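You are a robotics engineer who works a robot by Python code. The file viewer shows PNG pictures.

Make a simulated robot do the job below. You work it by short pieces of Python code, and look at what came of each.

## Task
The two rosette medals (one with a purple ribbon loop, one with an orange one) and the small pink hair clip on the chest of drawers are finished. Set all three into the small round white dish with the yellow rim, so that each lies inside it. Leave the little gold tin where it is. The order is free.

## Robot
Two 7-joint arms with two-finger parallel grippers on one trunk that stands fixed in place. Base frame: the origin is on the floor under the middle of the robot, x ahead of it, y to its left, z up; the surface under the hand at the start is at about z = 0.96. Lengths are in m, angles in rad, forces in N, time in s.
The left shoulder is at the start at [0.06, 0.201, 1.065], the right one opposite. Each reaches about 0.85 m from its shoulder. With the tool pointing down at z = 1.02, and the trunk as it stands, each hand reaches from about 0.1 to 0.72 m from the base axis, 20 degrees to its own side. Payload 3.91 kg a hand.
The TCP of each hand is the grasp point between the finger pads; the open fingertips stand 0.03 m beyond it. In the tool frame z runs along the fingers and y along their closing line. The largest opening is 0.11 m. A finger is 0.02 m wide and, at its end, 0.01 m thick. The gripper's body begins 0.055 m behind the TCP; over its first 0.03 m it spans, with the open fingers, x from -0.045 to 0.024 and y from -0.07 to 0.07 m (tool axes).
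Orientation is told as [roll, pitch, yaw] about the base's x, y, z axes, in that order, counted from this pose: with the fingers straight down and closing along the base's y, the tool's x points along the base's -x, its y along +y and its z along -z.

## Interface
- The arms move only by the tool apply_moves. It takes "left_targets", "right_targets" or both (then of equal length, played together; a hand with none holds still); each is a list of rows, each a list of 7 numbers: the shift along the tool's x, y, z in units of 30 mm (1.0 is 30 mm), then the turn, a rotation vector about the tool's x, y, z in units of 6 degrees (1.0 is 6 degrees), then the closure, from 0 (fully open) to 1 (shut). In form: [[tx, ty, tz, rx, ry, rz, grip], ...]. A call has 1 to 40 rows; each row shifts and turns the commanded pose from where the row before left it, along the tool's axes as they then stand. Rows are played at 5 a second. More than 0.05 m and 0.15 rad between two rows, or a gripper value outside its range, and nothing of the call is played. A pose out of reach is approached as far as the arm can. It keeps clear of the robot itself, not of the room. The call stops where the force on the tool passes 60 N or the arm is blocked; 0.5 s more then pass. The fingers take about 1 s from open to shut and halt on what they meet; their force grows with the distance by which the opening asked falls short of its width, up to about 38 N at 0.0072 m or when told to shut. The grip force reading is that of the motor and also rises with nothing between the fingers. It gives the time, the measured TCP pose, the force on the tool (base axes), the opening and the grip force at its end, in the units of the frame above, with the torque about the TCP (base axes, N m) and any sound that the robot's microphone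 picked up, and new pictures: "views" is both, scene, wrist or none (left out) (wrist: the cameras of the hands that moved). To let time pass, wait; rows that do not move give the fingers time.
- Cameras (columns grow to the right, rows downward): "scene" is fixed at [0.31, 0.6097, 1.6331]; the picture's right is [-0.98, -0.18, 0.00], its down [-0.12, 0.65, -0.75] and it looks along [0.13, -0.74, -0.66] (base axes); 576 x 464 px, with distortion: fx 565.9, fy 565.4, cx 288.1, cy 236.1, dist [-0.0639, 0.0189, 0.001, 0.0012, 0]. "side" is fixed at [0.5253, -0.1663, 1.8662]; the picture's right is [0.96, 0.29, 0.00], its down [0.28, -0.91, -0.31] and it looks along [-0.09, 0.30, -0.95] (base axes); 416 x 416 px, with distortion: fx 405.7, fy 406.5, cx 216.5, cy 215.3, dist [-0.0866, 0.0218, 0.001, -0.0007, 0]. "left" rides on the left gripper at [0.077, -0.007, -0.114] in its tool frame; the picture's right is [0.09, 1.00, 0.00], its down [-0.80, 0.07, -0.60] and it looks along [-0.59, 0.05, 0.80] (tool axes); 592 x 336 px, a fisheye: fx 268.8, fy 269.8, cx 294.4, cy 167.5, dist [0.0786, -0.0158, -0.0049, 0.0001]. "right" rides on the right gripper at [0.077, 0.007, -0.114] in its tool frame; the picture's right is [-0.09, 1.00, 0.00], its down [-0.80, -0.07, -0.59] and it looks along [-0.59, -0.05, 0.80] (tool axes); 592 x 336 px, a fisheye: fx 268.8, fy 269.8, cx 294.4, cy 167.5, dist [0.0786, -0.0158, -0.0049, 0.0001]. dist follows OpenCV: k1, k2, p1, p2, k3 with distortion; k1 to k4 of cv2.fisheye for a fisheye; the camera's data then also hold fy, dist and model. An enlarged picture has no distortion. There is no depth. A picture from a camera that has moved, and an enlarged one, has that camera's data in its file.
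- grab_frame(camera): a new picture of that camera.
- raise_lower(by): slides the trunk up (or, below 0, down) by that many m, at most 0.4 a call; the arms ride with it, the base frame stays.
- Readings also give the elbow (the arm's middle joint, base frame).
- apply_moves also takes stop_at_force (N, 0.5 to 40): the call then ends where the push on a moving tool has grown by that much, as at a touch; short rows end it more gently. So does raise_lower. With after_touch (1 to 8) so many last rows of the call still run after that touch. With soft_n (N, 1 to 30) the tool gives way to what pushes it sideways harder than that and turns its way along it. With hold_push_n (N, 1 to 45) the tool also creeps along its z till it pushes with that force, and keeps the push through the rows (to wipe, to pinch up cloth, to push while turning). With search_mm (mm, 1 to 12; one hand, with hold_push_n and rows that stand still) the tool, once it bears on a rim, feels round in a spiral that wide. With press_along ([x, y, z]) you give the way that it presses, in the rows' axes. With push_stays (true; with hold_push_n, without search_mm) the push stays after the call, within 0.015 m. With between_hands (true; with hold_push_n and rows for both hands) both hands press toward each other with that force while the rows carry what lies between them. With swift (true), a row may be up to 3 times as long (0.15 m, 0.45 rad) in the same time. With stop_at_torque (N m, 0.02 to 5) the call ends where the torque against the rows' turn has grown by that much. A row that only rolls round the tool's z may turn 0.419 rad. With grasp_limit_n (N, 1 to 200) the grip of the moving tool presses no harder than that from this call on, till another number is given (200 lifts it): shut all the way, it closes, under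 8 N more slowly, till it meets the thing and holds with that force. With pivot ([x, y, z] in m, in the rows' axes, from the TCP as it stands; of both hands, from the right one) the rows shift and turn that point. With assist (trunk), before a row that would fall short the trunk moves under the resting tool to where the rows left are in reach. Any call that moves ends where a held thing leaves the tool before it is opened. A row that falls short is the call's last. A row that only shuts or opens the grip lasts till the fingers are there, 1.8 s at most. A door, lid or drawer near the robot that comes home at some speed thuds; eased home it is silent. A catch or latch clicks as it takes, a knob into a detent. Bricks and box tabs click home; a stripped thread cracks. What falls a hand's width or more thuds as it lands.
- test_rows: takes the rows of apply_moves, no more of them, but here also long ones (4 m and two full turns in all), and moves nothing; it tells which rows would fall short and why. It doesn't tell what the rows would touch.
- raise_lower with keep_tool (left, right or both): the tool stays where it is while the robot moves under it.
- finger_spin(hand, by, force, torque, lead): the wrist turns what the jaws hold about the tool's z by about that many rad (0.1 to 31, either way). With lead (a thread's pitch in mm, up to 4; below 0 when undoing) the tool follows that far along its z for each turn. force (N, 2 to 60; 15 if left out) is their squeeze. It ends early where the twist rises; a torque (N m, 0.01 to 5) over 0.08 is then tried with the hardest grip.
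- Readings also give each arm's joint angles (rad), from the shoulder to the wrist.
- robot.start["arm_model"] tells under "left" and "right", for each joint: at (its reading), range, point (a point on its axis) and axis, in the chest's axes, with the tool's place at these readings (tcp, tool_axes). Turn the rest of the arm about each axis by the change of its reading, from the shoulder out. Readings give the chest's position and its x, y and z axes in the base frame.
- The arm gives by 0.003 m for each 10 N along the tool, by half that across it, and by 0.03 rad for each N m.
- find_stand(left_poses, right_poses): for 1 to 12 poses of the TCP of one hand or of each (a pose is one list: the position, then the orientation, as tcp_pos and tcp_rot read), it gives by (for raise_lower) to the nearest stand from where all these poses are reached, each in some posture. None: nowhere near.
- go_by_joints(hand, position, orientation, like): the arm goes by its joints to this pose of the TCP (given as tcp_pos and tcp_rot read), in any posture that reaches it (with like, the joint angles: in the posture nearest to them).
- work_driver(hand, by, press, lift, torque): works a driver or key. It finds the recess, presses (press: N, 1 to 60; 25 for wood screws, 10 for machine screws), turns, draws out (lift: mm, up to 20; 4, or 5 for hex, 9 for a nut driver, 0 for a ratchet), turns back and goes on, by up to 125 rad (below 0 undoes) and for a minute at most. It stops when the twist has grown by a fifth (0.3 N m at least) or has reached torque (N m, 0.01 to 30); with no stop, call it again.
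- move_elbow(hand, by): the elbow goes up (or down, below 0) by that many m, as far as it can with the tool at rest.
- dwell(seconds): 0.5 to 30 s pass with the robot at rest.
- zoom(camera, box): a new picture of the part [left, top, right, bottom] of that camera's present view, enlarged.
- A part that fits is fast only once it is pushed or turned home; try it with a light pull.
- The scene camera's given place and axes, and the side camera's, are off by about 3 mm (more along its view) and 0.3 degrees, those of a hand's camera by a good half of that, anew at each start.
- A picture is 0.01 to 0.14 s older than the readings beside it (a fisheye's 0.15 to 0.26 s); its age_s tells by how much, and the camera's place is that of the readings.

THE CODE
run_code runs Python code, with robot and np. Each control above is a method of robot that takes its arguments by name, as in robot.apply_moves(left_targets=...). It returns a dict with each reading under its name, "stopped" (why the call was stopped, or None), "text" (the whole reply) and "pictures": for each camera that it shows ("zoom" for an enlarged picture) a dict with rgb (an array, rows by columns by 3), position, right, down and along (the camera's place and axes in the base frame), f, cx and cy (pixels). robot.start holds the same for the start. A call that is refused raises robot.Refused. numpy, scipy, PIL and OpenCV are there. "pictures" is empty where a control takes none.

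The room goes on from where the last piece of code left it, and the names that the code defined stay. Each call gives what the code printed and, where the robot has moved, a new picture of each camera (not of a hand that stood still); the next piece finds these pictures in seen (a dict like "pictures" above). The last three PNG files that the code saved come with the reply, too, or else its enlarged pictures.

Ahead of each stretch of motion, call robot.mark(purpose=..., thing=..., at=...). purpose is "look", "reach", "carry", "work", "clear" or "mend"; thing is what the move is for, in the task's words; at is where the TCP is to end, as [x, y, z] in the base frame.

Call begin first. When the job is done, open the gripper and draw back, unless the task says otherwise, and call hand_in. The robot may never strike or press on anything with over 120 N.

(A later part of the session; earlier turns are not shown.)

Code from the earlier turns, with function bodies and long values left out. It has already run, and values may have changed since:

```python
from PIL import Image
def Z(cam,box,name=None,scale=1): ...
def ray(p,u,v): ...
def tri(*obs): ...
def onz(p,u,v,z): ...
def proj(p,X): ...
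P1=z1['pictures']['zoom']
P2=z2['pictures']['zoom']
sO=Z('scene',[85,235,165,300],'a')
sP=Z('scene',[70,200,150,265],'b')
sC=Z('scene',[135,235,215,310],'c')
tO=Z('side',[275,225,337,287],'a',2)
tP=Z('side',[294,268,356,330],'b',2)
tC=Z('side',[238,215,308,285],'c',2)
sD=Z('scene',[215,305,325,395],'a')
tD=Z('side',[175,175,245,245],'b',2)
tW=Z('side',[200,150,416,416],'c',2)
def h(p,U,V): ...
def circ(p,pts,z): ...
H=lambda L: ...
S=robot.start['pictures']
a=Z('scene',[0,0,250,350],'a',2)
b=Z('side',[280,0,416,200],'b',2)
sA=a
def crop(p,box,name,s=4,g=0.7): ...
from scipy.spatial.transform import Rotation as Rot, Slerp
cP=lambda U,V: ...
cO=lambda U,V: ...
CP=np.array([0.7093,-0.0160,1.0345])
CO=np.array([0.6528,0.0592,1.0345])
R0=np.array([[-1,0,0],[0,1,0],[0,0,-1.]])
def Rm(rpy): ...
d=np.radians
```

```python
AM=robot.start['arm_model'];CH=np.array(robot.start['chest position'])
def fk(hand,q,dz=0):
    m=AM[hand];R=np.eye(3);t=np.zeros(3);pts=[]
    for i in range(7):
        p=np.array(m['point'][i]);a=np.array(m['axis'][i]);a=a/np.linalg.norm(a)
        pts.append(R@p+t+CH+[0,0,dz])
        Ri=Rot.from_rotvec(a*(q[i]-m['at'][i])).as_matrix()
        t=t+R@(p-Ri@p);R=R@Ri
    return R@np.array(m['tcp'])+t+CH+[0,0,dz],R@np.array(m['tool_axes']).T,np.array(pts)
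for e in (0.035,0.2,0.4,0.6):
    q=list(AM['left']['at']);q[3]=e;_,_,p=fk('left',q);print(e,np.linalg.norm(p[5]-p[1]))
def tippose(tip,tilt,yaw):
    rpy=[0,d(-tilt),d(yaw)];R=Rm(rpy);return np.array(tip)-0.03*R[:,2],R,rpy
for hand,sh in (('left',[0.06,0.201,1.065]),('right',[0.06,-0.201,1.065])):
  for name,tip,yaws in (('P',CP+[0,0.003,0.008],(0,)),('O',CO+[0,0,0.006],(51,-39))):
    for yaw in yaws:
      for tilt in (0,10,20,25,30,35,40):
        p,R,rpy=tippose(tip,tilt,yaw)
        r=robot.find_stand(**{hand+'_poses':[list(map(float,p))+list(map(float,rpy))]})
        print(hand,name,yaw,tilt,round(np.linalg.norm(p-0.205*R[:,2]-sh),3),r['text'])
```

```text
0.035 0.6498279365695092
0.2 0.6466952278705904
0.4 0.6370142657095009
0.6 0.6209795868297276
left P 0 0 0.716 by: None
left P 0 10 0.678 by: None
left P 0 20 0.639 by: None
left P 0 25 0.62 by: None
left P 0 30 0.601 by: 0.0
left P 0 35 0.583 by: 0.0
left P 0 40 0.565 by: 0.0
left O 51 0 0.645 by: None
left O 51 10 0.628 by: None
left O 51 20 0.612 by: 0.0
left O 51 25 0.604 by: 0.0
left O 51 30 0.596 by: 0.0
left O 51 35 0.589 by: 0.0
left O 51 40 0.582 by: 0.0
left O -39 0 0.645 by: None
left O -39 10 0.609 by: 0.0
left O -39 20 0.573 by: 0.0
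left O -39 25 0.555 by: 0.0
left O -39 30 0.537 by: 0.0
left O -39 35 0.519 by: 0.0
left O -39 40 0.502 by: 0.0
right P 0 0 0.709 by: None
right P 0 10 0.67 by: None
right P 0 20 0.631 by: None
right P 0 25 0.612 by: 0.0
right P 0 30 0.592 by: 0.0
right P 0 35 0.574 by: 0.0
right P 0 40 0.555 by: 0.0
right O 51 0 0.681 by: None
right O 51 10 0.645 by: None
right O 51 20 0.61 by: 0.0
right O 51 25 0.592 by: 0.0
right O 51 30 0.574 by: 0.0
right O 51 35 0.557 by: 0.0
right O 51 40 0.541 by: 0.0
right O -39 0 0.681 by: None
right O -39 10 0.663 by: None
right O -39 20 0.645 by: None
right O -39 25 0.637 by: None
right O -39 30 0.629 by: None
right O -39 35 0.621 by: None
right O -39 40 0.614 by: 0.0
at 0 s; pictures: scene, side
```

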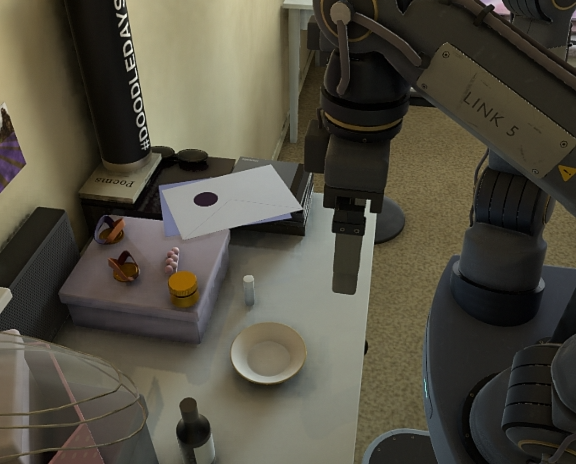

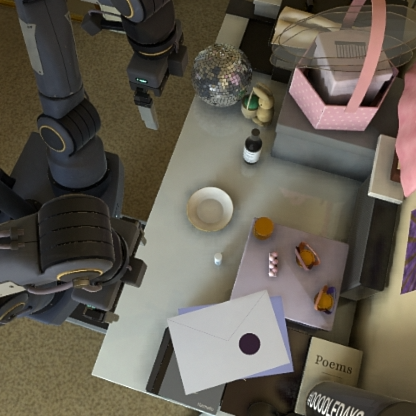

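```python
print('hoop',tri((S['scene'],148,418),(S['side'],811/3,180/3)))
from scipy.special import comb
last=robot.start
def meas(r=None):
    r=r or last
    return np.array(r['left_tcp_pos']),Rm(r['left_tcp_rot'])
cmd=dict(p=meas()[0],R=meas()[1],g=0.0)
G=lambda gap:float(np.clip(1-gap/0.11,0,1))
def plan(ctrl,R1=None,g1=None,vmax=0.04,wmax=0.13,rwin=(0,1),gwin=(0,1),st=None,nmin=3):
    """Bezier path from the commanded pose through control points, eased in and out."""
    st=st or cmd
    P=np.array([st['p']]+[np.array(c,float) for c in ctrl]);n=len(P)-1
    R1=st['R'] if R1 is None else R1; g1=st['g'] if g1 is None else g1
    u=np.linspace(0,1,400);B=sum(comb(n,i)*(u**i*(1-u)**(n-i))[:,None]*P[i] for i in range(n+1))
    L=np.r_[0,np.cumsum(np.linalg.norm(np.diff(B,axis=0),axis=1))]+u*1e-9
    rv=Rot.from_matrix(st['R'].T@R1).as_rotvec()
    win=lambda s,w:np.clip((s-w[0])/(w[1]-w[0]),0,1)
    for N in range(nmin,41):
        t=(np.arange(N)+.5)/N;v=np.sin(np.pi/2*np.minimum(1,np.minimum(t,1-t)/0.3));s=np.r_[0,np.cumsum(v)]/v.sum()
        ps=np.stack([np.interp(s*L[-1],L,B[:,k]) for k in range(3)],1);a=win(s,rwin)
        if np.linalg.norm(np.diff(ps,axis=0),axis=1).max()<=vmax and np.diff(a).max()*np.linalg.norm(rv)<=wmax:break
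    Rs=[st['R']@Rot.from_rotvec(rv*x).as_matrix() for x in a];gs=st['g']+(g1-st['g'])*win(s,gwin)
    rows=[[*map(float,Rs[k].T@(ps[k+1]-ps[k])/0.03),*map(float,Rot.from_matrix(Rs[k].T@Rs[k+1]).as_rotvec()/d(6)),float(gs[k+1])] for k in range(N)]
    return dict(rows=rows,ps=ps,Rs=Rs,end=dict(p=ps[-1],R=Rs[-1],g=float(gs[-1])))
def go(*pl,**kw):
    global last,cmd
    r=robot.apply_moves(left_targets=sum([x['rows'] for x in pl],[]),**kw);last=r
    cmd=dict(pl[-1]['end'])
    if r['stopped']: cmd['p'],cmd['R']=meas()
    print('stopped',r['stopped'],'cmd',cmd['p'].round(4));print({k:v for k,v in r.items() if k.startswith('left') or k in('t','chest position') or 'sound' in k})
    return r
Rclip=Rm([0,0,d(-76.8)]);CC=np.array([0.5907,0.028,1.0345])
pl=plan([[0.50,0.075,1.20],CC+[0,0,0.07]],Rclip,G(0.042),gwin=(0.1,0.8))
print(len(pl['rows']),pl['ps'].round(3));print(robot.test_rows(left_targets=pl['rows'])['text'])
```

```text
hoop (array([0.4703, 0.3811, 1.2112]), [0.0004, 0.0004])
14 [[0.318 0.202 1.3  ]
 [0.323 0.199 1.298]
 [0.337 0.189 1.29 ]
 [0.357 0.175 1.278]
 [0.382 0.158 1.264]
 [0.408 0.141 1.248]
 [0.433 0.124 1.232]
 [0.458 0.107 1.215]
 [0.483 0.091 1.197]
 [0.508 0.076 1.178]
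 [0.532 0.061 1.159]
 [0.556 0.047 1.139]
 [0.574 0.037 1.121]
 [0.587 0.03  1.109]
 [0.591 0.028 1.104]]
every row is in reach
at 0 s; pictures: scene, side
```

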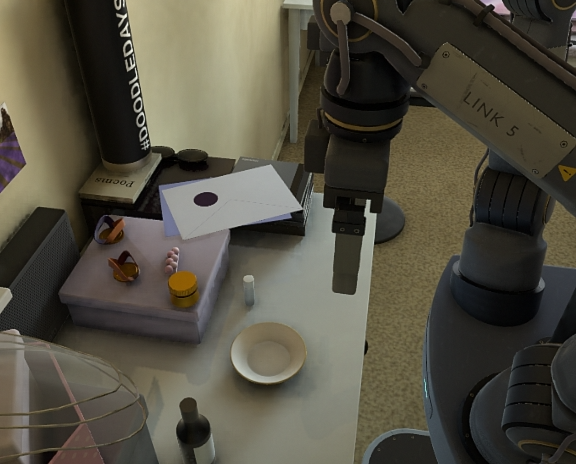

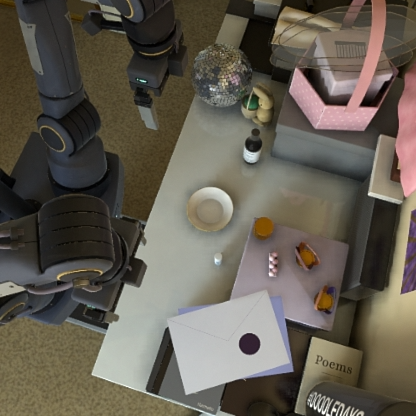

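```python
robot.mark(purpose='reach',thing='small pink hair clip',at=[0.5907,0.028,1.067])
r=go(pl)
W1=robot.grab_frame(camera='left')['pictures']['left']
Image.fromarray(W1['rgb']).resize((1184,672),Image.BICUBIC).save('a.png')
print(proj(W1,[CC,CO,CP]))
w1=Z('left',[220,70,420,210],'b',2)
t1=Z('side',[238,215,338,315],'c',2)
```

```text
stopped None cmd [0.5907 0.028  1.1045]
{'t': 4.0, 'left_tcp_pos': [0.5903, 0.0293, 1.1052], 'left_tcp_rot': [0.0, 0.001, -1.337], 'left_wrist_force': [0.9, -0.7, -0.2], 'left_wrist_torque': [0.0, 0.0, 0.0], 'left_finger_gap': 0.0412, 'left_grasp_force': 0.1, 'left_joint angles': [-0.286, 0.963, 0.436, 0.724, -0.651, 1.696, -0.777], 'left_elbow': [0.3229, 0.1944, 1.2724], "left joints allow a turn about the tool's z of": [2.269, -4.014], 'chest position': [0.0016, -0.001, 1.064]}
[[292.54951393 103.7791028 ]
 [385.51468784  93.22485576]
 [398.31045434 185.90428021]]
at 4 s; pictures: scene, left, side, a.png, b.png, c.png
```

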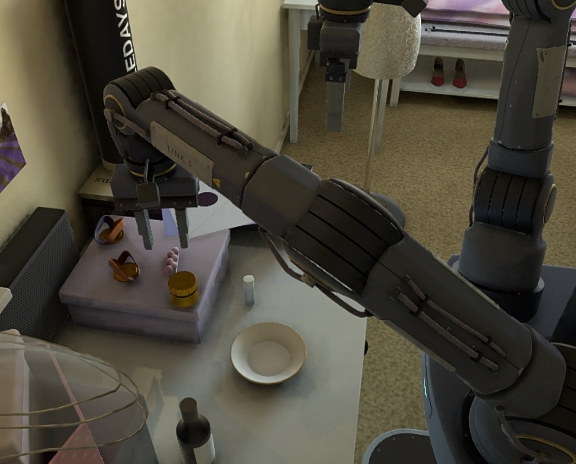

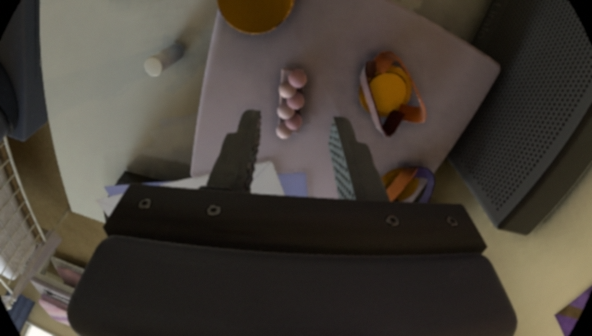

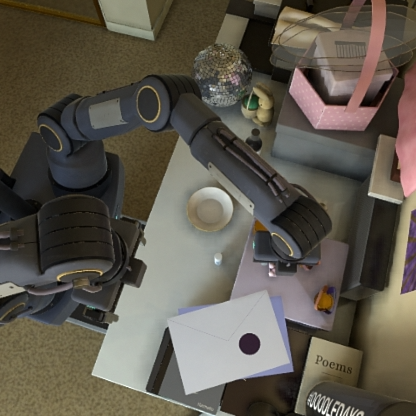

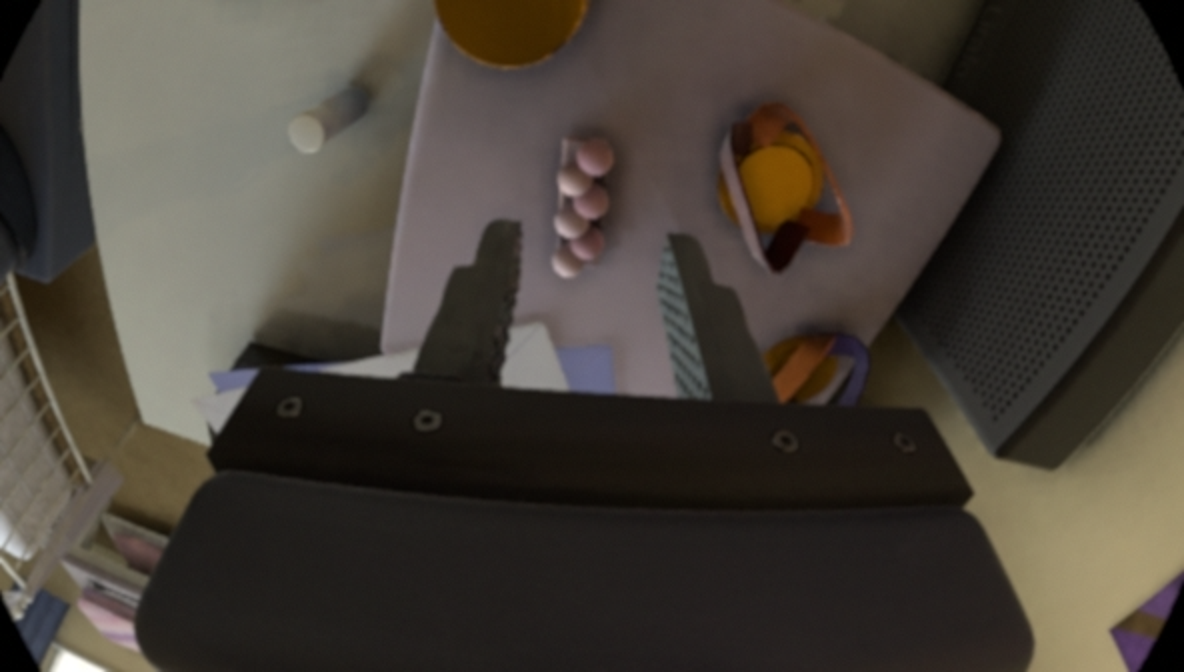

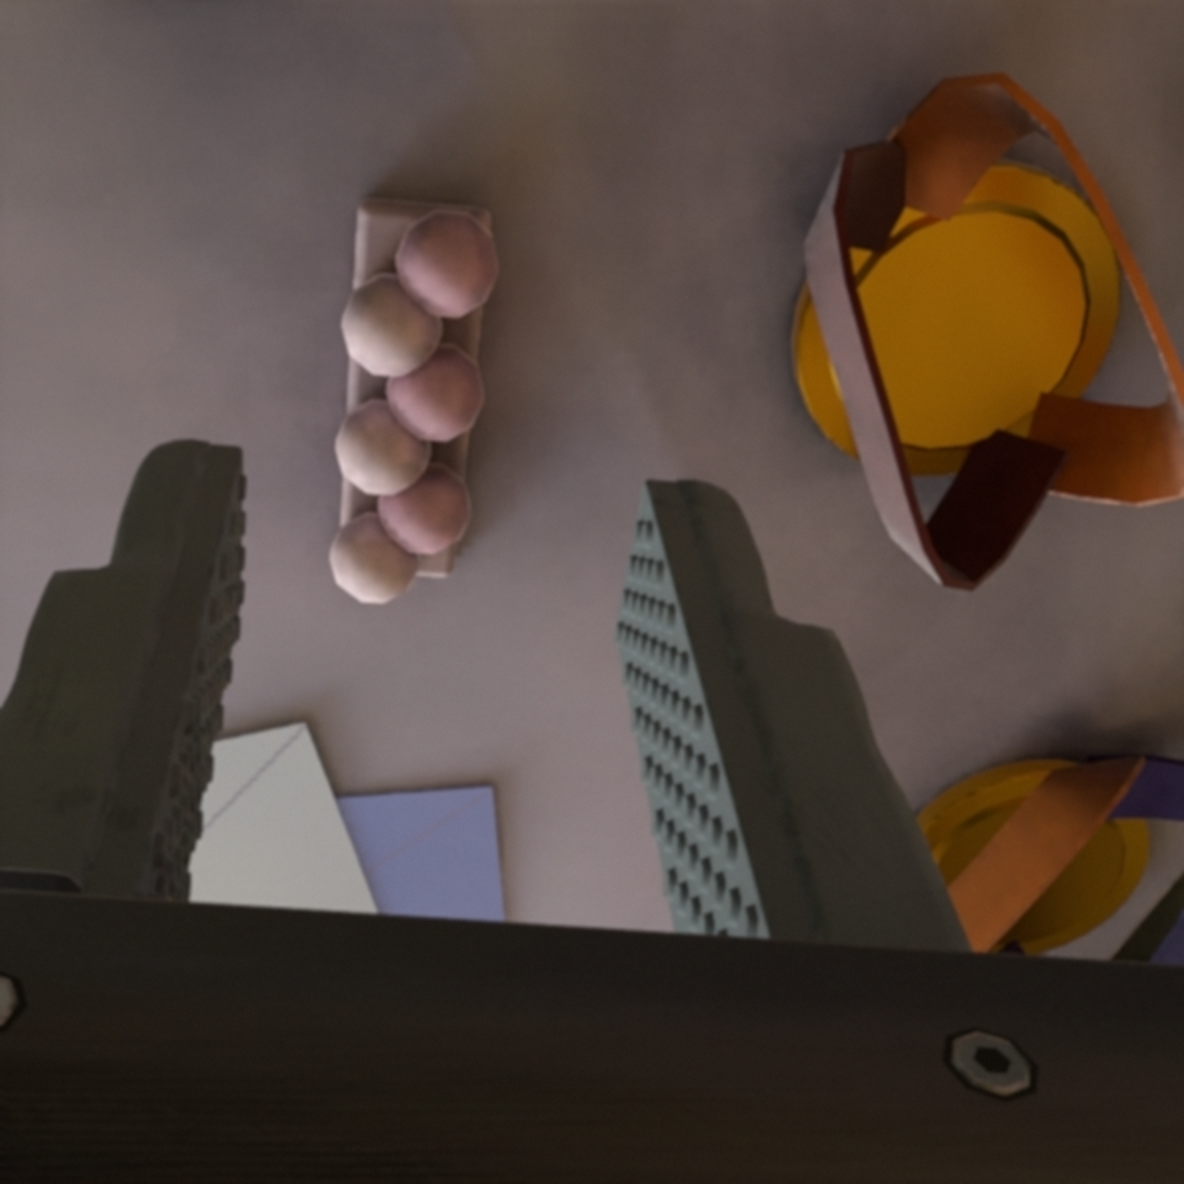

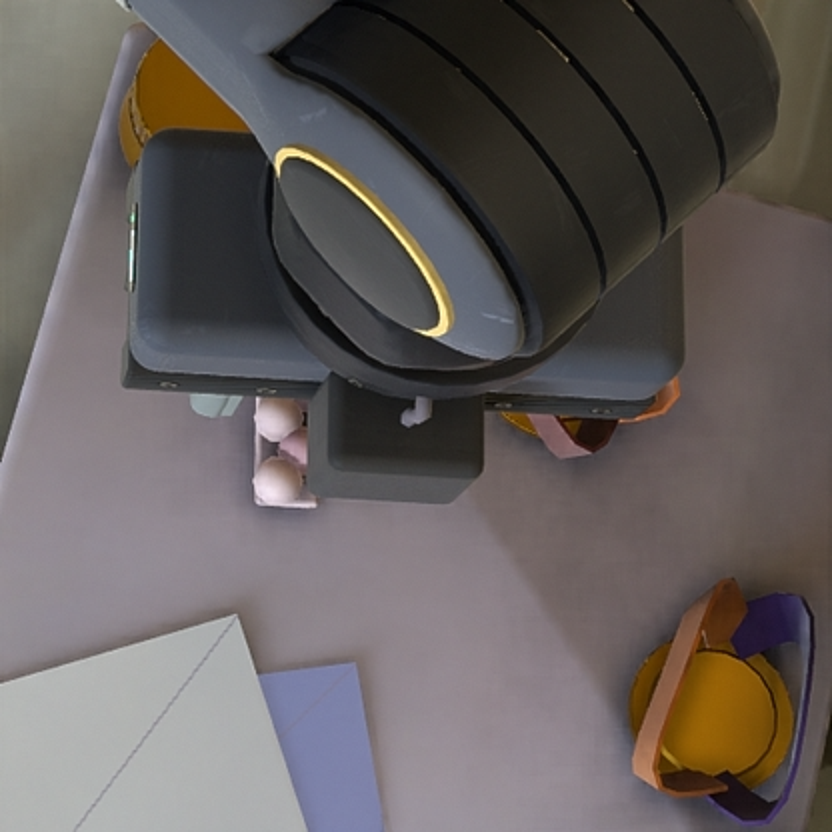

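```python
print('ball near',tri(h(w1,447,264),h(tC,437,466)),tri(h(w1,447,264),(sC,251,211)))
print('ball far',tri(h(w1,374,558),h(tC,399,689)),tri(h(w1,374,558),(sC,290,98)))
print('env2',tri(h(w1,492,787),(P2,154,319)))
print('env',tri(h(w1,303,724),(P2,100,297)))
print('medalO',tri(h(w1,968,325),h(tO,405,445)))
print('clip corner',tri(h(w1,360,208),h(tC,371,446)),tri(h(w1,447,575),h(tC,458,722)))
print('box corner',tri(h(W1,1002,130),h(tW,547,290)))
for z in (1.037,1.039):
    c=np.array([onz(*h(w1,u,v),z) for u,v in [(360,208),(492,212),(447,575)]]);print(c,(c[0]+c[2])/2,np.degrees(np.arctan2(*(c[1]-c[2])[[1,0]])))
p,R=meas()
print('tips',proj(w1,[p+R@[0.01,-0.0206,0.03],p+R@[0.01,0.0206,0.03],p+R@[-0.01,0.0206,0.03]])*2)
print('P orange end',(tri(h(w1,1143,760),h(tP,420,228))[0]-CP)*1000)
for s,t in [((1000,75),(400,232)),((945,80),(362,222)),((843,150),(276,285)),((968,588),(465,595)),((1065,450),(513,510))]:
    X,e=tri(h(w1,*s),h(tO,*t));print(((X-CO)*1000).round(1),e)
w2=Z('left',[345,40,445,140],'a',1)
w3=Z('left',[370,140,450,220],'b',1)
```

```text
ball near (array([0.5875, 0.0487, 1.0392]), [0.0001, 0.0001]) (array([0.5878, 0.0521, 1.0481]), [0.0014, 0.0014])
ball far (array([0.5908, 0.008 , 1.0406]), [0.0, 0.0]) (array([0.5905, 0.0144, 1.0509]), [0.0013, 0.0013])
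env2 (array([ 0.6214, -0.0289,  1.0338]), [0.0001, 0.0001])
env (array([ 0.5898, -0.026 ,  1.0346]), [0.0002, 0.0002])
medalO (array([0.6524, 0.0606, 1.0352]), [0.0013, 0.0013])
clip corner (array([0.5757, 0.0503, 1.0338]), [0.0, 0.0]) (array([0.6022, 0.0063, 1.0361]), [0.0002, 0.0002])
box corner (array([0.7349, 0.1193, 1.0316]), [0.0013, 0.0013])
[[0.5756 0.0511 1.037 ]
 [0.5909 0.0557 1.037 ]
 [0.6018 0.0068 1.037 ]] [0.5887  0.02895 1.037  ] 102.56602081033571
[[0.5755 0.0517 1.039 ]
 [0.5907 0.0563 1.039 ]
 [0.6014 0.0078 1.039 ]] [0.58845 0.02975 1.039  ] 102.44121868443854
tips [[228.74486097 444.56228815]
 [615.74961836 476.15428551]
 [587.53730456 635.81777369]]
P orange end [-6.6 31.5 14.6]
[-12.7  30.7   8.9] [0.0017, 0.0017]
[-19.8  28.9  14.1] [0.002, 0.002]
[-27.9  17.4  10.5] [0.0004, 0.0004]
[ 10.  -24.4  19.1] [0.0003, 0.0003]
[16.  -6.6 10.1] [0.0007, 0.0007]
at 4 s; pictures: a.png, b.png
```

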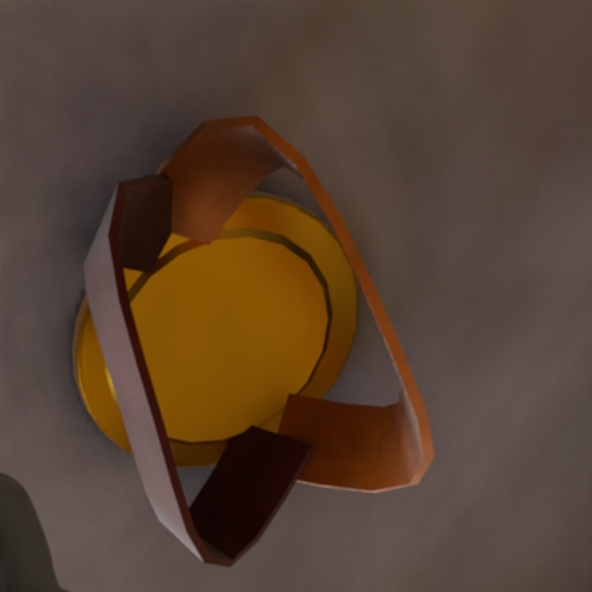

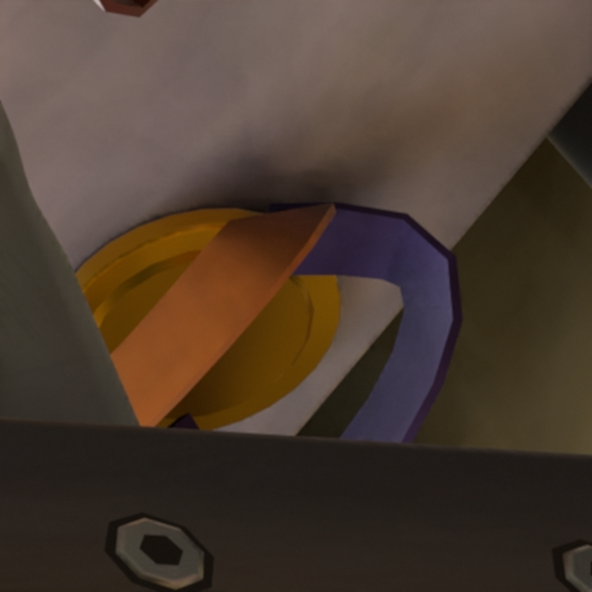

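```python
from PIL import ImageDraw
def overlay(pic,name,s=2,extra=[],g=0.7):
    p,R=meas();gap=last['left_finger_gap']
    im=Image.fromarray((255*(pic['rgb']/255.)**g).astype(np.uint8));im=im.resize((im.width*s,im.height*s),Image.BICUBIC);D=ImageDraw.Draw(im)
    for sg in (-1,1):
        q=[p+R@[x,sg*(gap/2+y),0.03] for x,y in [(0.01,0),(0.01,0.01),(-0.01,0.01),(-0.01,0),(0.01,0)]]
        uv=(proj(pic,q)+.5)*s-.5;D.line([tuple(x) for x in uv],fill=(255,0,0));print(name,uv[:4].round(0).tolist())
    for X in extra:
        u,v=(proj(pic,X)[0]+.5)*s-.5;D.ellipse([u-3,v-3,u+3,v+3],outline=(0,255,0))
    im.save(name+'.png')
s1=Z('scene',[120,200,216,280]);overlay(s1,'a')
t2=Z('side',[240,235,302,297]);overlay(t2,'b')
overlay(w1,'c')
```

```text
a [[765.0, 568.0], [843.0, 565.0], [855.0, 461.0], [777.0, 464.0]]
a [[440.0, 580.0], [360.0, 583.0], [380.0, 479.0], [458.0, 476.0]]
b [[349.0, 259.0], [282.0, 255.0], [279.0, 387.0], [346.0, 391.0]]
b [[625.0, 276.0], [691.0, 280.0], [691.0, 411.0], [624.0, 407.0]]
c [[229.0, 445.0], [134.0, 437.0], [139.0, 602.0], [228.0, 609.0]]
c [[616.0, 477.0], [709.0, 484.0], [674.0, 643.0], [588.0, 636.0]]
at 4 s; pictures: a.png, b.png, c.png
```

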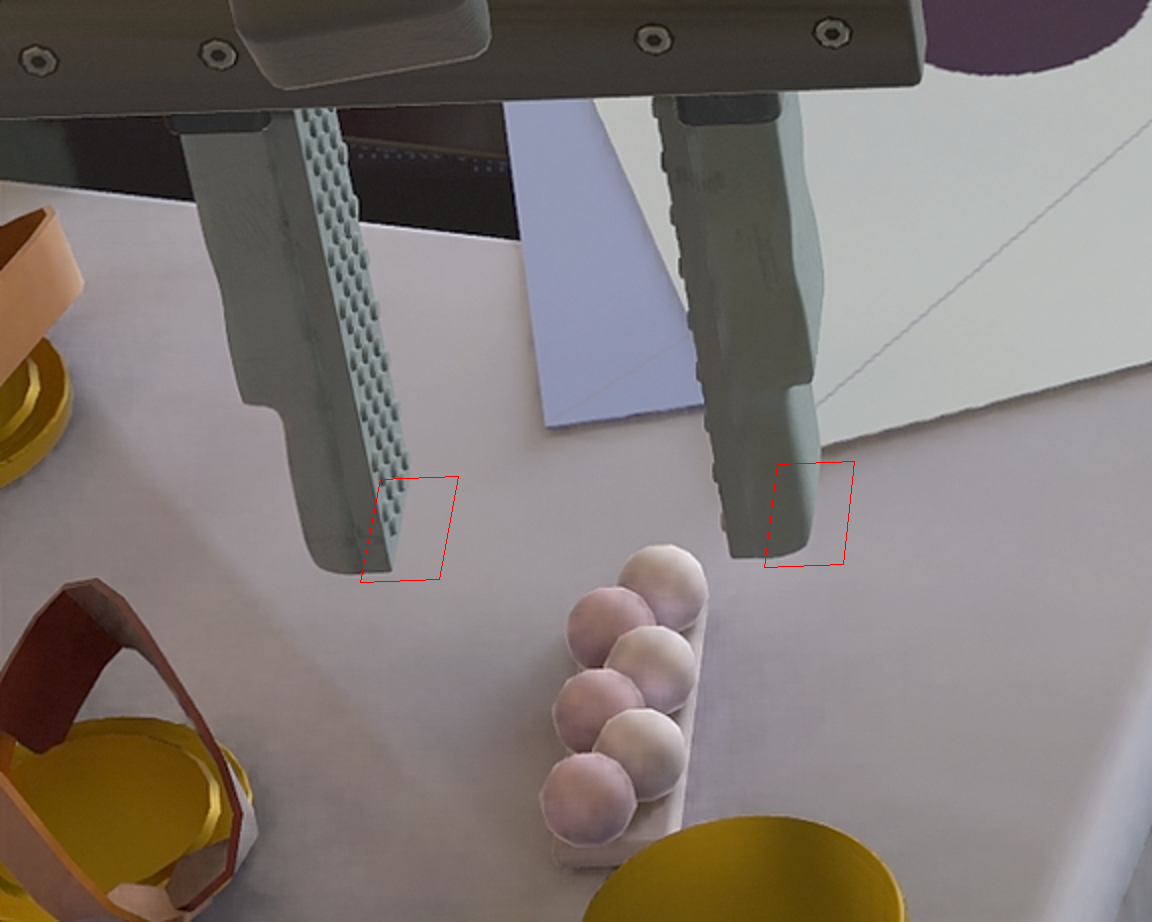

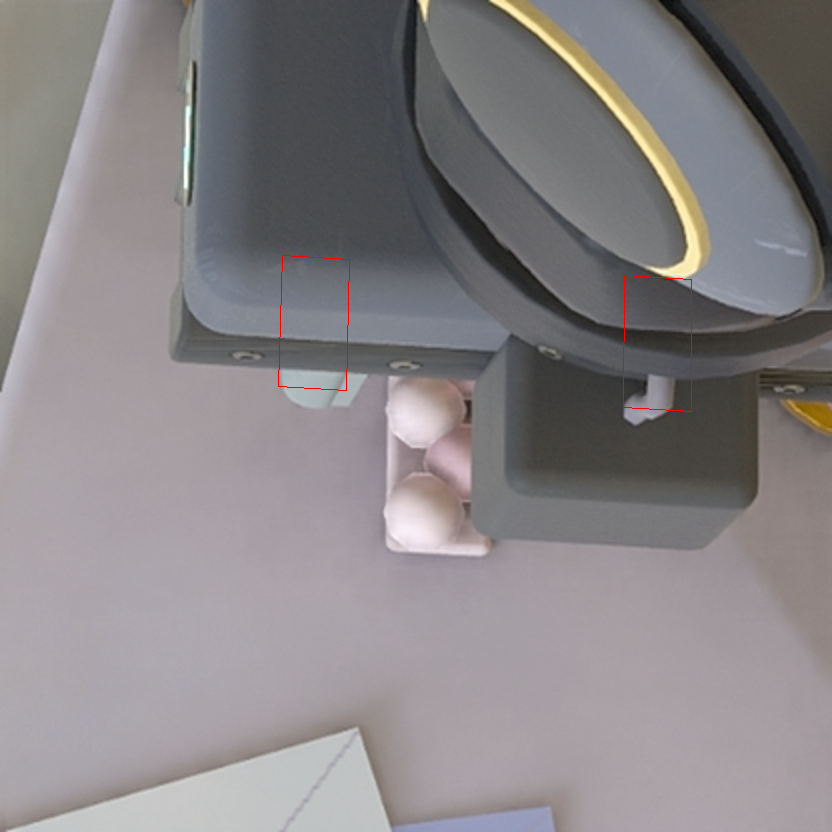

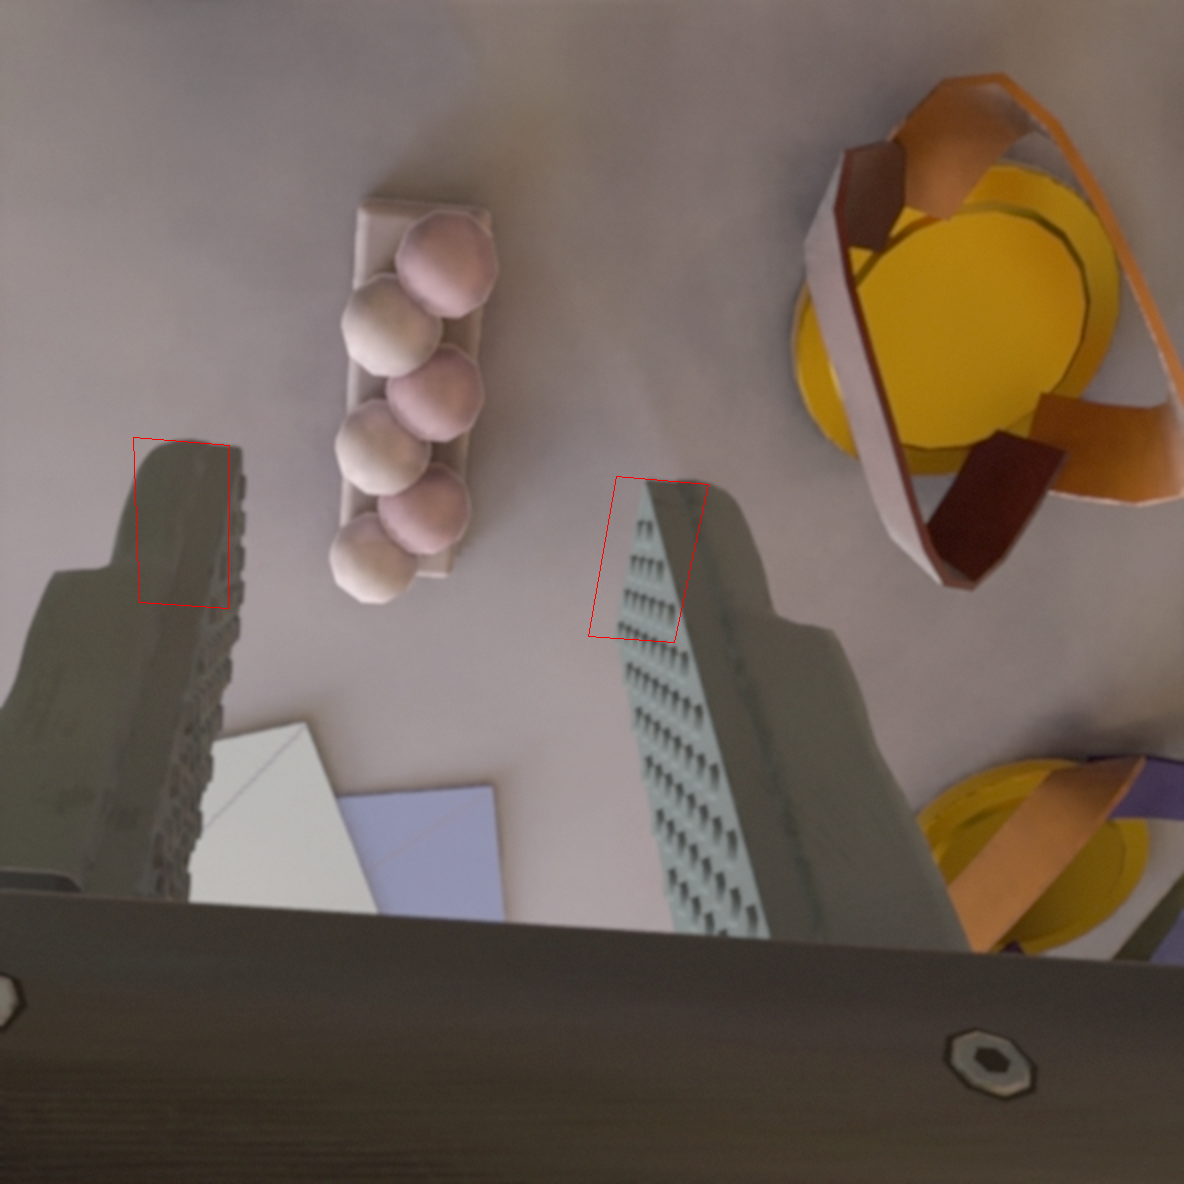

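```python
def fix(p):
    if p.get('fixed'):return p
    pos=np.array(p['position'])
    if abs(pos[1]-0.6097)<1e-3:o=(0.0052,0.0011)
    elif abs(pos[2]-1.8662)<1e-3:o=(-0.0014,-0.0024)
    else:o=(-0.0022,-0.0002)
    p['position']=pos+o[0]*np.array(p['right'])+o[1]*np.array(p['down']);p['fixed']=True;return p
for p in (P1,P2,sO,sP,sC,tO,tP,tC,sD,tD,tW,w1,W1,w2,w3,s1,t2):fix(p)
print('ball near',tri(h(w1,447,264),h(tC,437,466),(sC,251,211)))
print('ball far',tri(h(w1,374,558),h(tC,399,689),(sC,290,98)))
print('env2',tri(h(w1,492,787),(P2,154,319),(P1,361,149)))
print('env',tri(h(w1,303,724),(P2,100,297),(P1,425,160)))
print('medalO',tri(h(w1,968,325),h(tO,405,445),cO(600,630)))
print('medalP',tri(cP(555,650),h(tP,395,440)))
print('clip corner',tri(h(w1,492,212),h(tC,463,446),h(s1,553,843)))
print('box corner',tri((sP,288,107),h(tW,495,555)))
print('dish',tri((sD,281,274),h(tD,417,428)),tri((sD,243,286),h(tD,473,410)))
for z in (0.978,0.982,0.986):
    print(z,circ(sD,[(85,245),(474,248),(283,86),(277,405)],z),circ(tD,H([(138,405),(696,402),(420,139),(417,672)]),z))
c=np.array([onz(*h(w1,u,v),1.039) for u,v in [(360,208),(492,212),(447,575)]]);print((c[0]+c[2])/2)
print(np.mean([onz(*h(tC,u,v),1.039) for u,v in [(371,446),(463,446),(458,724),(365,722)]],0))
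```

```text
ball near (array([0.5851, 0.0496, 1.044 ]), [0.0002, 0.0001, 0.0002])
ball far (array([0.5885, 0.0093, 1.0443]), [0.0004, 0.0001, 0.0004])
env2 (array([ 0.6191, -0.0274,  1.0366]), [0.0005, 0.0001, 0.0005])
env (array([ 0.5877, -0.0245,  1.0374]), [0.0005, 0.0002, 0.0004])
medalO (array([0.6485, 0.0609, 1.0418]), [0.0013, 0.0008, 0.0007])
medalP (array([ 0.7051, -0.0145,  1.0406]), [0.0006, 0.0006])
clip corner (array([0.5886, 0.0555, 1.0407]), [0.0007, 0.0005, 0.0004])
box corner (array([ 0.7328, -0.0667,  1.035 ]), [0.0005, 0.0005])
dish (array([0.4196, 0.126 , 0.9668]), [0.0002, 0.0002]) (array([0.4292, 0.1325, 0.9676]), [0.0002, 0.0002])
0.978 (array([0.4207, 0.1219]), np.float64(0.0549), np.float64(0.0003)) (array([0.419 , 0.1278]), np.float64(0.0548), np.float64(0.0003))
0.982 (array([0.42  , 0.1249]), np.float64(0.0546), np.float64(0.0003)) (array([0.4195, 0.1265]), np.float64(0.0546), np.float64(0.0003))
0.986 (array([0.4193, 0.1279]), np.float64(0.0543), np.float64(0.0003)) (array([0.42  , 0.1251]), np.float64(0.0544), np.float64(0.0003))
[0.58635 0.0293  1.039  ]
[0.58685  0.029225 1.039   ]
at 4 s; pictures: none, as the robot has not moved
```

```python
CC=np.array([0.5866,0.0293,1.035]);CO=np.array([0.6487,0.0607,1.035]);CP=np.array([0.7051,-0.0146,1.035]);CD=np.array([0.4196,0.126,0.967])
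Rclip=Rm([0,0,d(-77.2)])
robot.mark(purpose='reach',thing='small pink hair clip',at=[0.5866,0.0293,1.067])
a=plan([CC+[0,0,0.055],CC+[0,0,0.032]],Rclip,vmax=0.012)
b=dict(rows=[[0,0,0,0,0,0,1.0]],end={**a['end'],'g':1.0})
r=go(a,b,grasp_limit_n=14)
print(r['text'])
overlay(fix(Z('left',[220,60,380,200])),'a',1);overlay(fix(Z('scene',[120,215,216,295])),'b',1)
```

```text
stopped None cmd [0.5866 0.0293 1.067 ]
{'t': 7.9, 'left_tcp_pos': [0.5842, 0.0311, 1.0685], 'left_tcp_rot': [0.001, -0.001, -1.347], 'left_wrist_force': [0.0, 0.0, -0.3], 'left_wrist_torque': [-0.02, 0.04, 0.01], 'left_finger_gap': 0.0156, 'left_grasp_force': 10.7, 'left_joint angles': [-0.241, 0.939, 0.431, 0.885, -0.646, 1.569, -0.74], 'left_elbow': [0.3231, 0.2087, 1.2778], "left joints allow a turn about the tool's z of": [2.443, -4.014], 'chest position': [0.0015, -0.001, 1.064]}
t: 7.9
left_tcp_pos: [0.5842, 0.0311, 1.0685]
left_tcp_rot: [0.001, -0.001, -1.347]
left_wrist_force: [0.0, 0.0, -0.3]
left_wrist_torque: [-0.02, 0.04, 0.01]
left_finger_gap: 0.0156
left_grasp_force: 10.7
left_joint angles: [-0.241, 0.939, 0.431, 0.885, -0.646, 1.569, -0.74]
left_elbow: [0.3231, 0.2087, 1.2778]
right_tcp_pos: [0.3615, -0.1065, 1.2791]
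right_tcp_rot: [0.0, 0.002, 0.0]
right_wrist_force: [-0.7, -0.7, 0.3]
right_wrist_torque: [0.0, -0.02, -0.03]
right_finger_gap: 0.1101
right_grasp_force: 0.0
right_joint angles: [-1.089, 0.229, -0.555, 1.269, -0.188, 1.854, 0.497]
right_elbow: [0.0993, -0.2485, 1.3987]
left joints allow a turn about the tool's z of: [2.443, -4.014]
trunk travel left (down, up): [-0.509, 0.081]
chest position: [0.0015, -0.001, 1.064]
chest axes: [[1.0, 0.0, -0.0019], [0.0, 1.0, 0.0002], [0.0019, -0.0002, 1.0]]
a [[240.0, 250.0], [181.0, 245.0], [178.0, 347.0], [233.0, 351.0]]
a [[332.0, 257.0], [390.0, 262.0], [373.0, 362.0], [318.0, 358.0]]
b [[350.0, 306.0], [388.0, 304.0], [395.0, 252.0], [357.0, 253.0]]
b [[290.0, 308.0], [251.0, 309.0], [261.0, 256.0], [298.0, 255.0]]
at 8 s; pictures: scene, left, side, a.png, b.png
```

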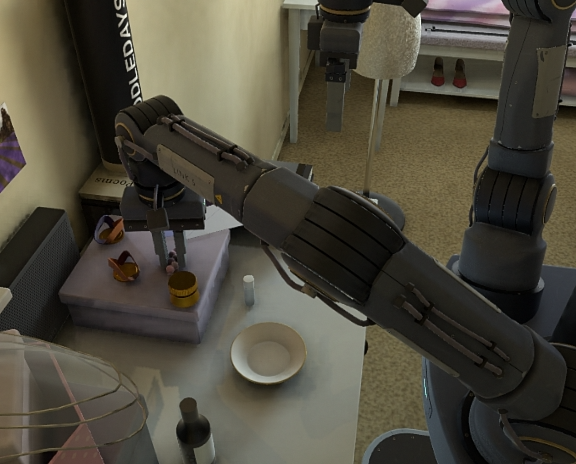

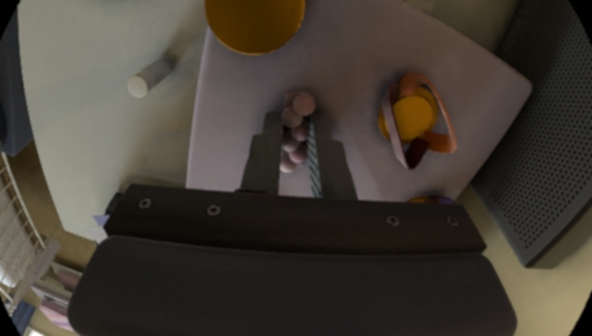

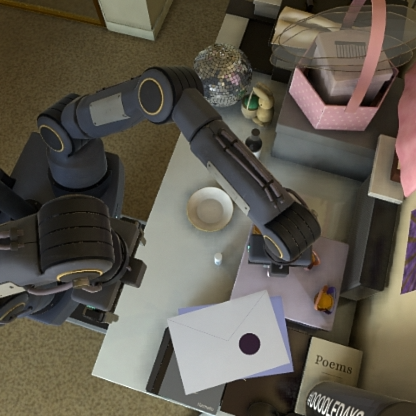

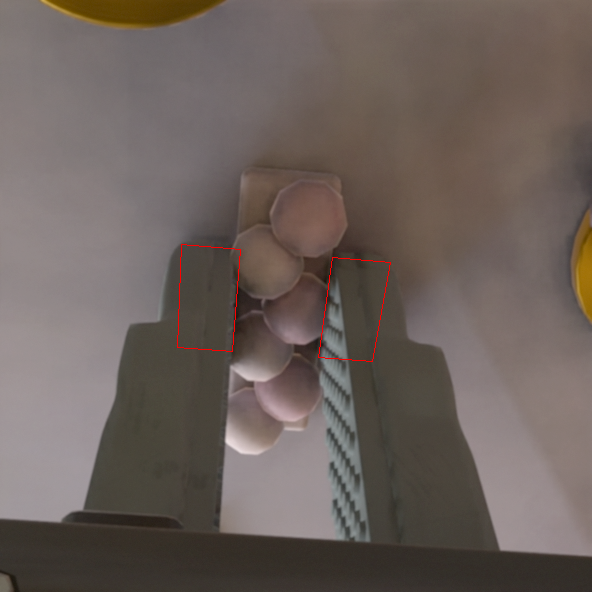

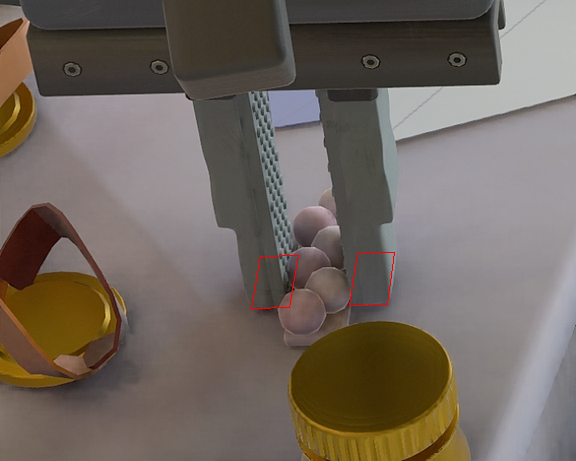

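```python
def sync(): cmd['p'],cmd['R']=meas()
sync()
T=CD+0.0023*Rclip[:,0]+[0,0,0.0335]
pl=plan([[0.588,0.024,1.17],[T[0],T[1],1.19],T+[0,0,0.012]],Rclip,vmax=0.03)
print(pl['ps'].round(3));t=robot.test_rows(left_targets=pl['rows'])['text'];print(t)
if 'every row' in t:
    robot.mark(purpose='carry',thing='small pink hair clip',at=T.round(4).tolist())
    go(pl)
    ring=lambda r,z:[CD+[r*np.cos(a),r*np.sin(a),z] for a in np.arange(0,6.28,0.3)]
    overlay(fix(Z('left',[170,10,420,200])),'a',2,ring(0.031,0)+ring(0.0546,0.0165));overlay(fix(Z('scene',[215,295,325,395])),'b',1,ring(0.031,0))
```

```text
[[0.584 0.031 1.068]
 [0.584 0.031 1.074]
 [0.582 0.031 1.089]
 [0.574 0.035 1.111]
 [0.557 0.045 1.13 ]
 [0.534 0.059 1.142]
 [0.509 0.074 1.146]
 [0.484 0.088 1.141]
 [0.462 0.102 1.128]
 [0.444 0.113 1.108]
 [0.431 0.121 1.083]
 [0.423 0.126 1.057]
 [0.42  0.128 1.033]
 [0.419 0.128 1.018]
 [0.419 0.128 1.012]]
every row is in reach
stopped None cmd [0.4191 0.1282 1.0125]
{'t': 11.1, 'left_tcp_pos': [0.4207, 0.1273, 1.0119], 'left_tcp_rot': [0.001, -0.001, -1.347], 'left_wrist_force': [0.2, -0.5, -1.0], 'left_wrist_torque': [-0.01, -0.01, 0.01], 'left_finger_gap': 0.0156, 'left_grasp_force': 11.0, 'left_joint angles': [0.033, 0.442, 0.461, 1.829, -0.576, 1.129, -0.637], 'left_elbow': [0.2022, 0.3126, 1.352], "left joints allow a turn about the tool's z of": [2.793, -5.061], 'chest position': [0.0011, -0.0006, 1.0638]}
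a [[547.0, 663.0], [477.0, 658.0], [474.0, 779.0], [539.0, 783.0]]
a [[655.0, 672.0], [724.0, 678.0], [703.0, 796.0], [639.0, 791.0]]
b [[303.0, 291.0], [335.0, 290.0], [333.0, 237.0], [301.0, 239.0]]
b [[252.0, 293.0], [219.0, 294.0], [219.0, 242.0], [251.0, 241.0]]
at 11 s; pictures: scene, left, side, a.png, b.png
```

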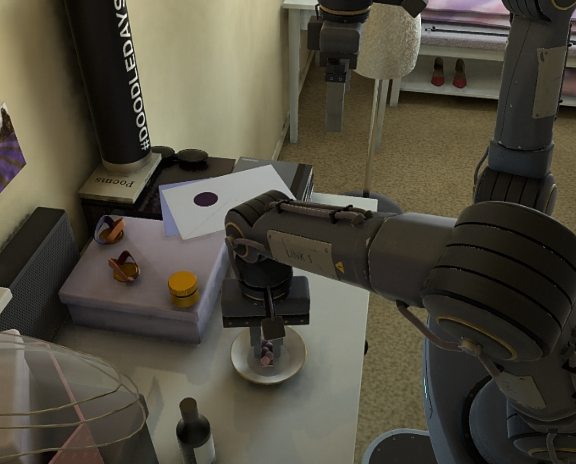

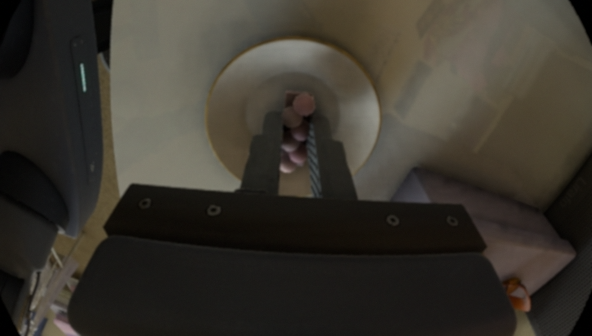

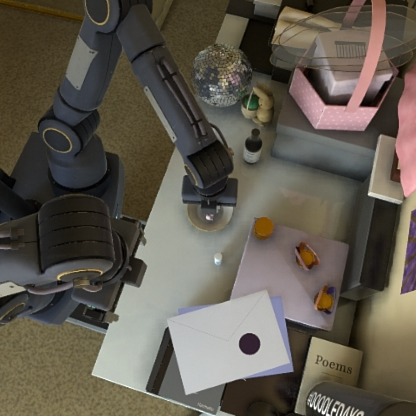

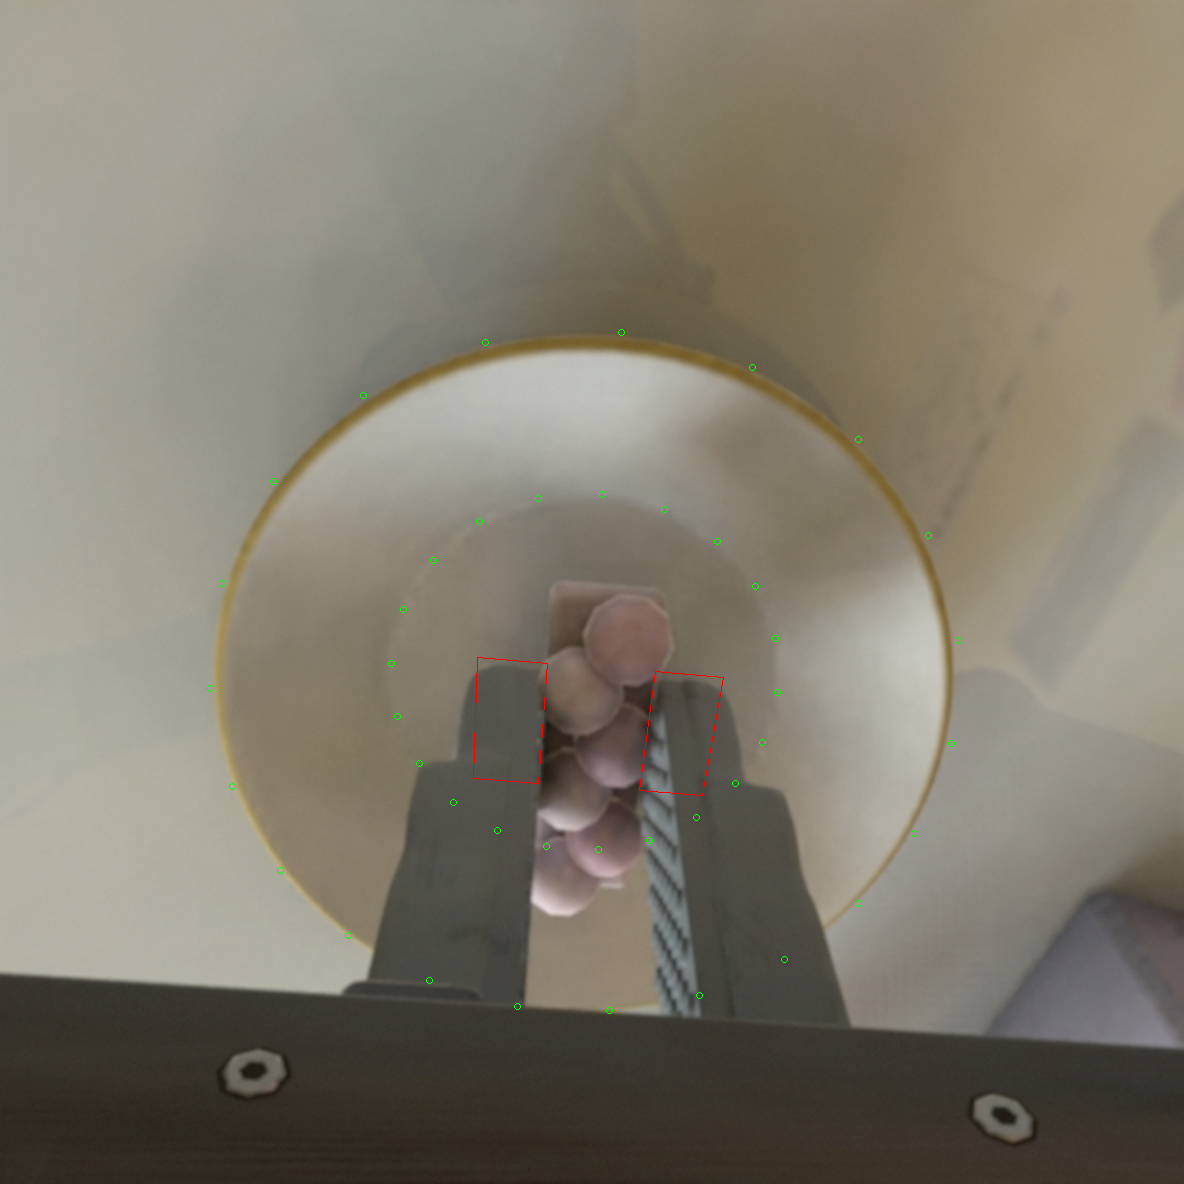

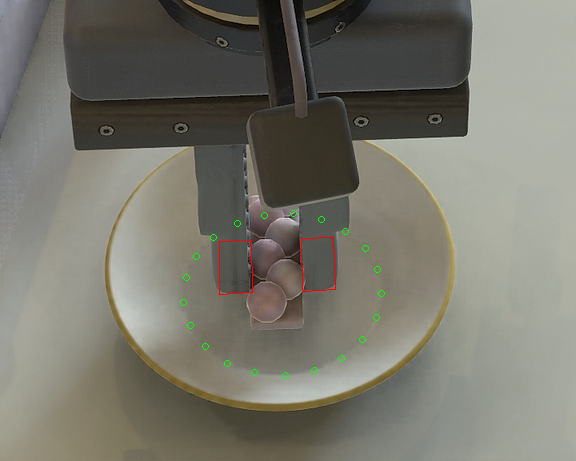

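```python
sync()
go(plan([T+[0,0,-0.002]],Rclip,vmax=0.003),stop_at_force=2.5)
sync()
GP,RP,_=tippose(CP+[0.0074,0.0035,0.0085],32,-2)
a=dict(rows=[[0,0,0,0,0,0,G(0.03)]],end={**cmd,'g':G(0.03)})
pre=GP-0.035*RP[:,2]
b=plan([cmd['p']+[0,0,0.15],pre-0.12*RP[:,2],pre],RP,G(0.08),st=a['end'],rwin=(0.1,0.97),gwin=(0.15,0.8),wmax=0.14)
print(b['ps'].round(3));print(robot.test_rows(left_targets=a['rows']+b['rows'])['text'])
```

```text
stopped stopped in row 6 (left hand): the force on the tool changed by as much as was asked; the commanded pose now lies on the row's line, as far along as the tool got cmd [0.4187 0.1271 1.0001]
{'t': 13.0, 'left_tcp_pos': [0.4187, 0.1271, 1.0001], 'left_tcp_rot': [0.001, 0.001, -1.347], 'left_wrist_force': [0.1, 0.5, 0.4], 'left_wrist_torque': [-0.02, 0.0, 0.0], 'left_finger_gap': 0.0156, 'left_grasp_force': 11.1, 'left_joint angles': [0.037, 0.454, 0.45, 1.852, -0.59, 1.096, -0.627], 'left_elbow': [0.2076, 0.3133, 1.3476], "left joints allow a turn about the tool's z of": [2.793, -5.061], 'chest position': [0.0011, -0.0006, 1.0638]}
[[ 0.419  0.127  1.   ]
 [ 0.419  0.127  1.006]
 [ 0.42   0.126  1.023]
 [ 0.426  0.122  1.047]
 [ 0.438  0.114  1.075]
 [ 0.456  0.102  1.1  ]
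 [ 0.479  0.088  1.12 ]
 [ 0.504  0.072  1.135]
 [ 0.531  0.056  1.146]
 [ 0.56   0.039  1.151]
 [ 0.589  0.023  1.151]
 [ 0.619  0.009  1.145]
 [ 0.645 -0.002  1.132]
 [ 0.664 -0.008  1.116]
 [ 0.675 -0.01   1.103]
 [ 0.678 -0.01   1.099]]
every row is in reach
at 13 s; pictures: scene, left, side
```

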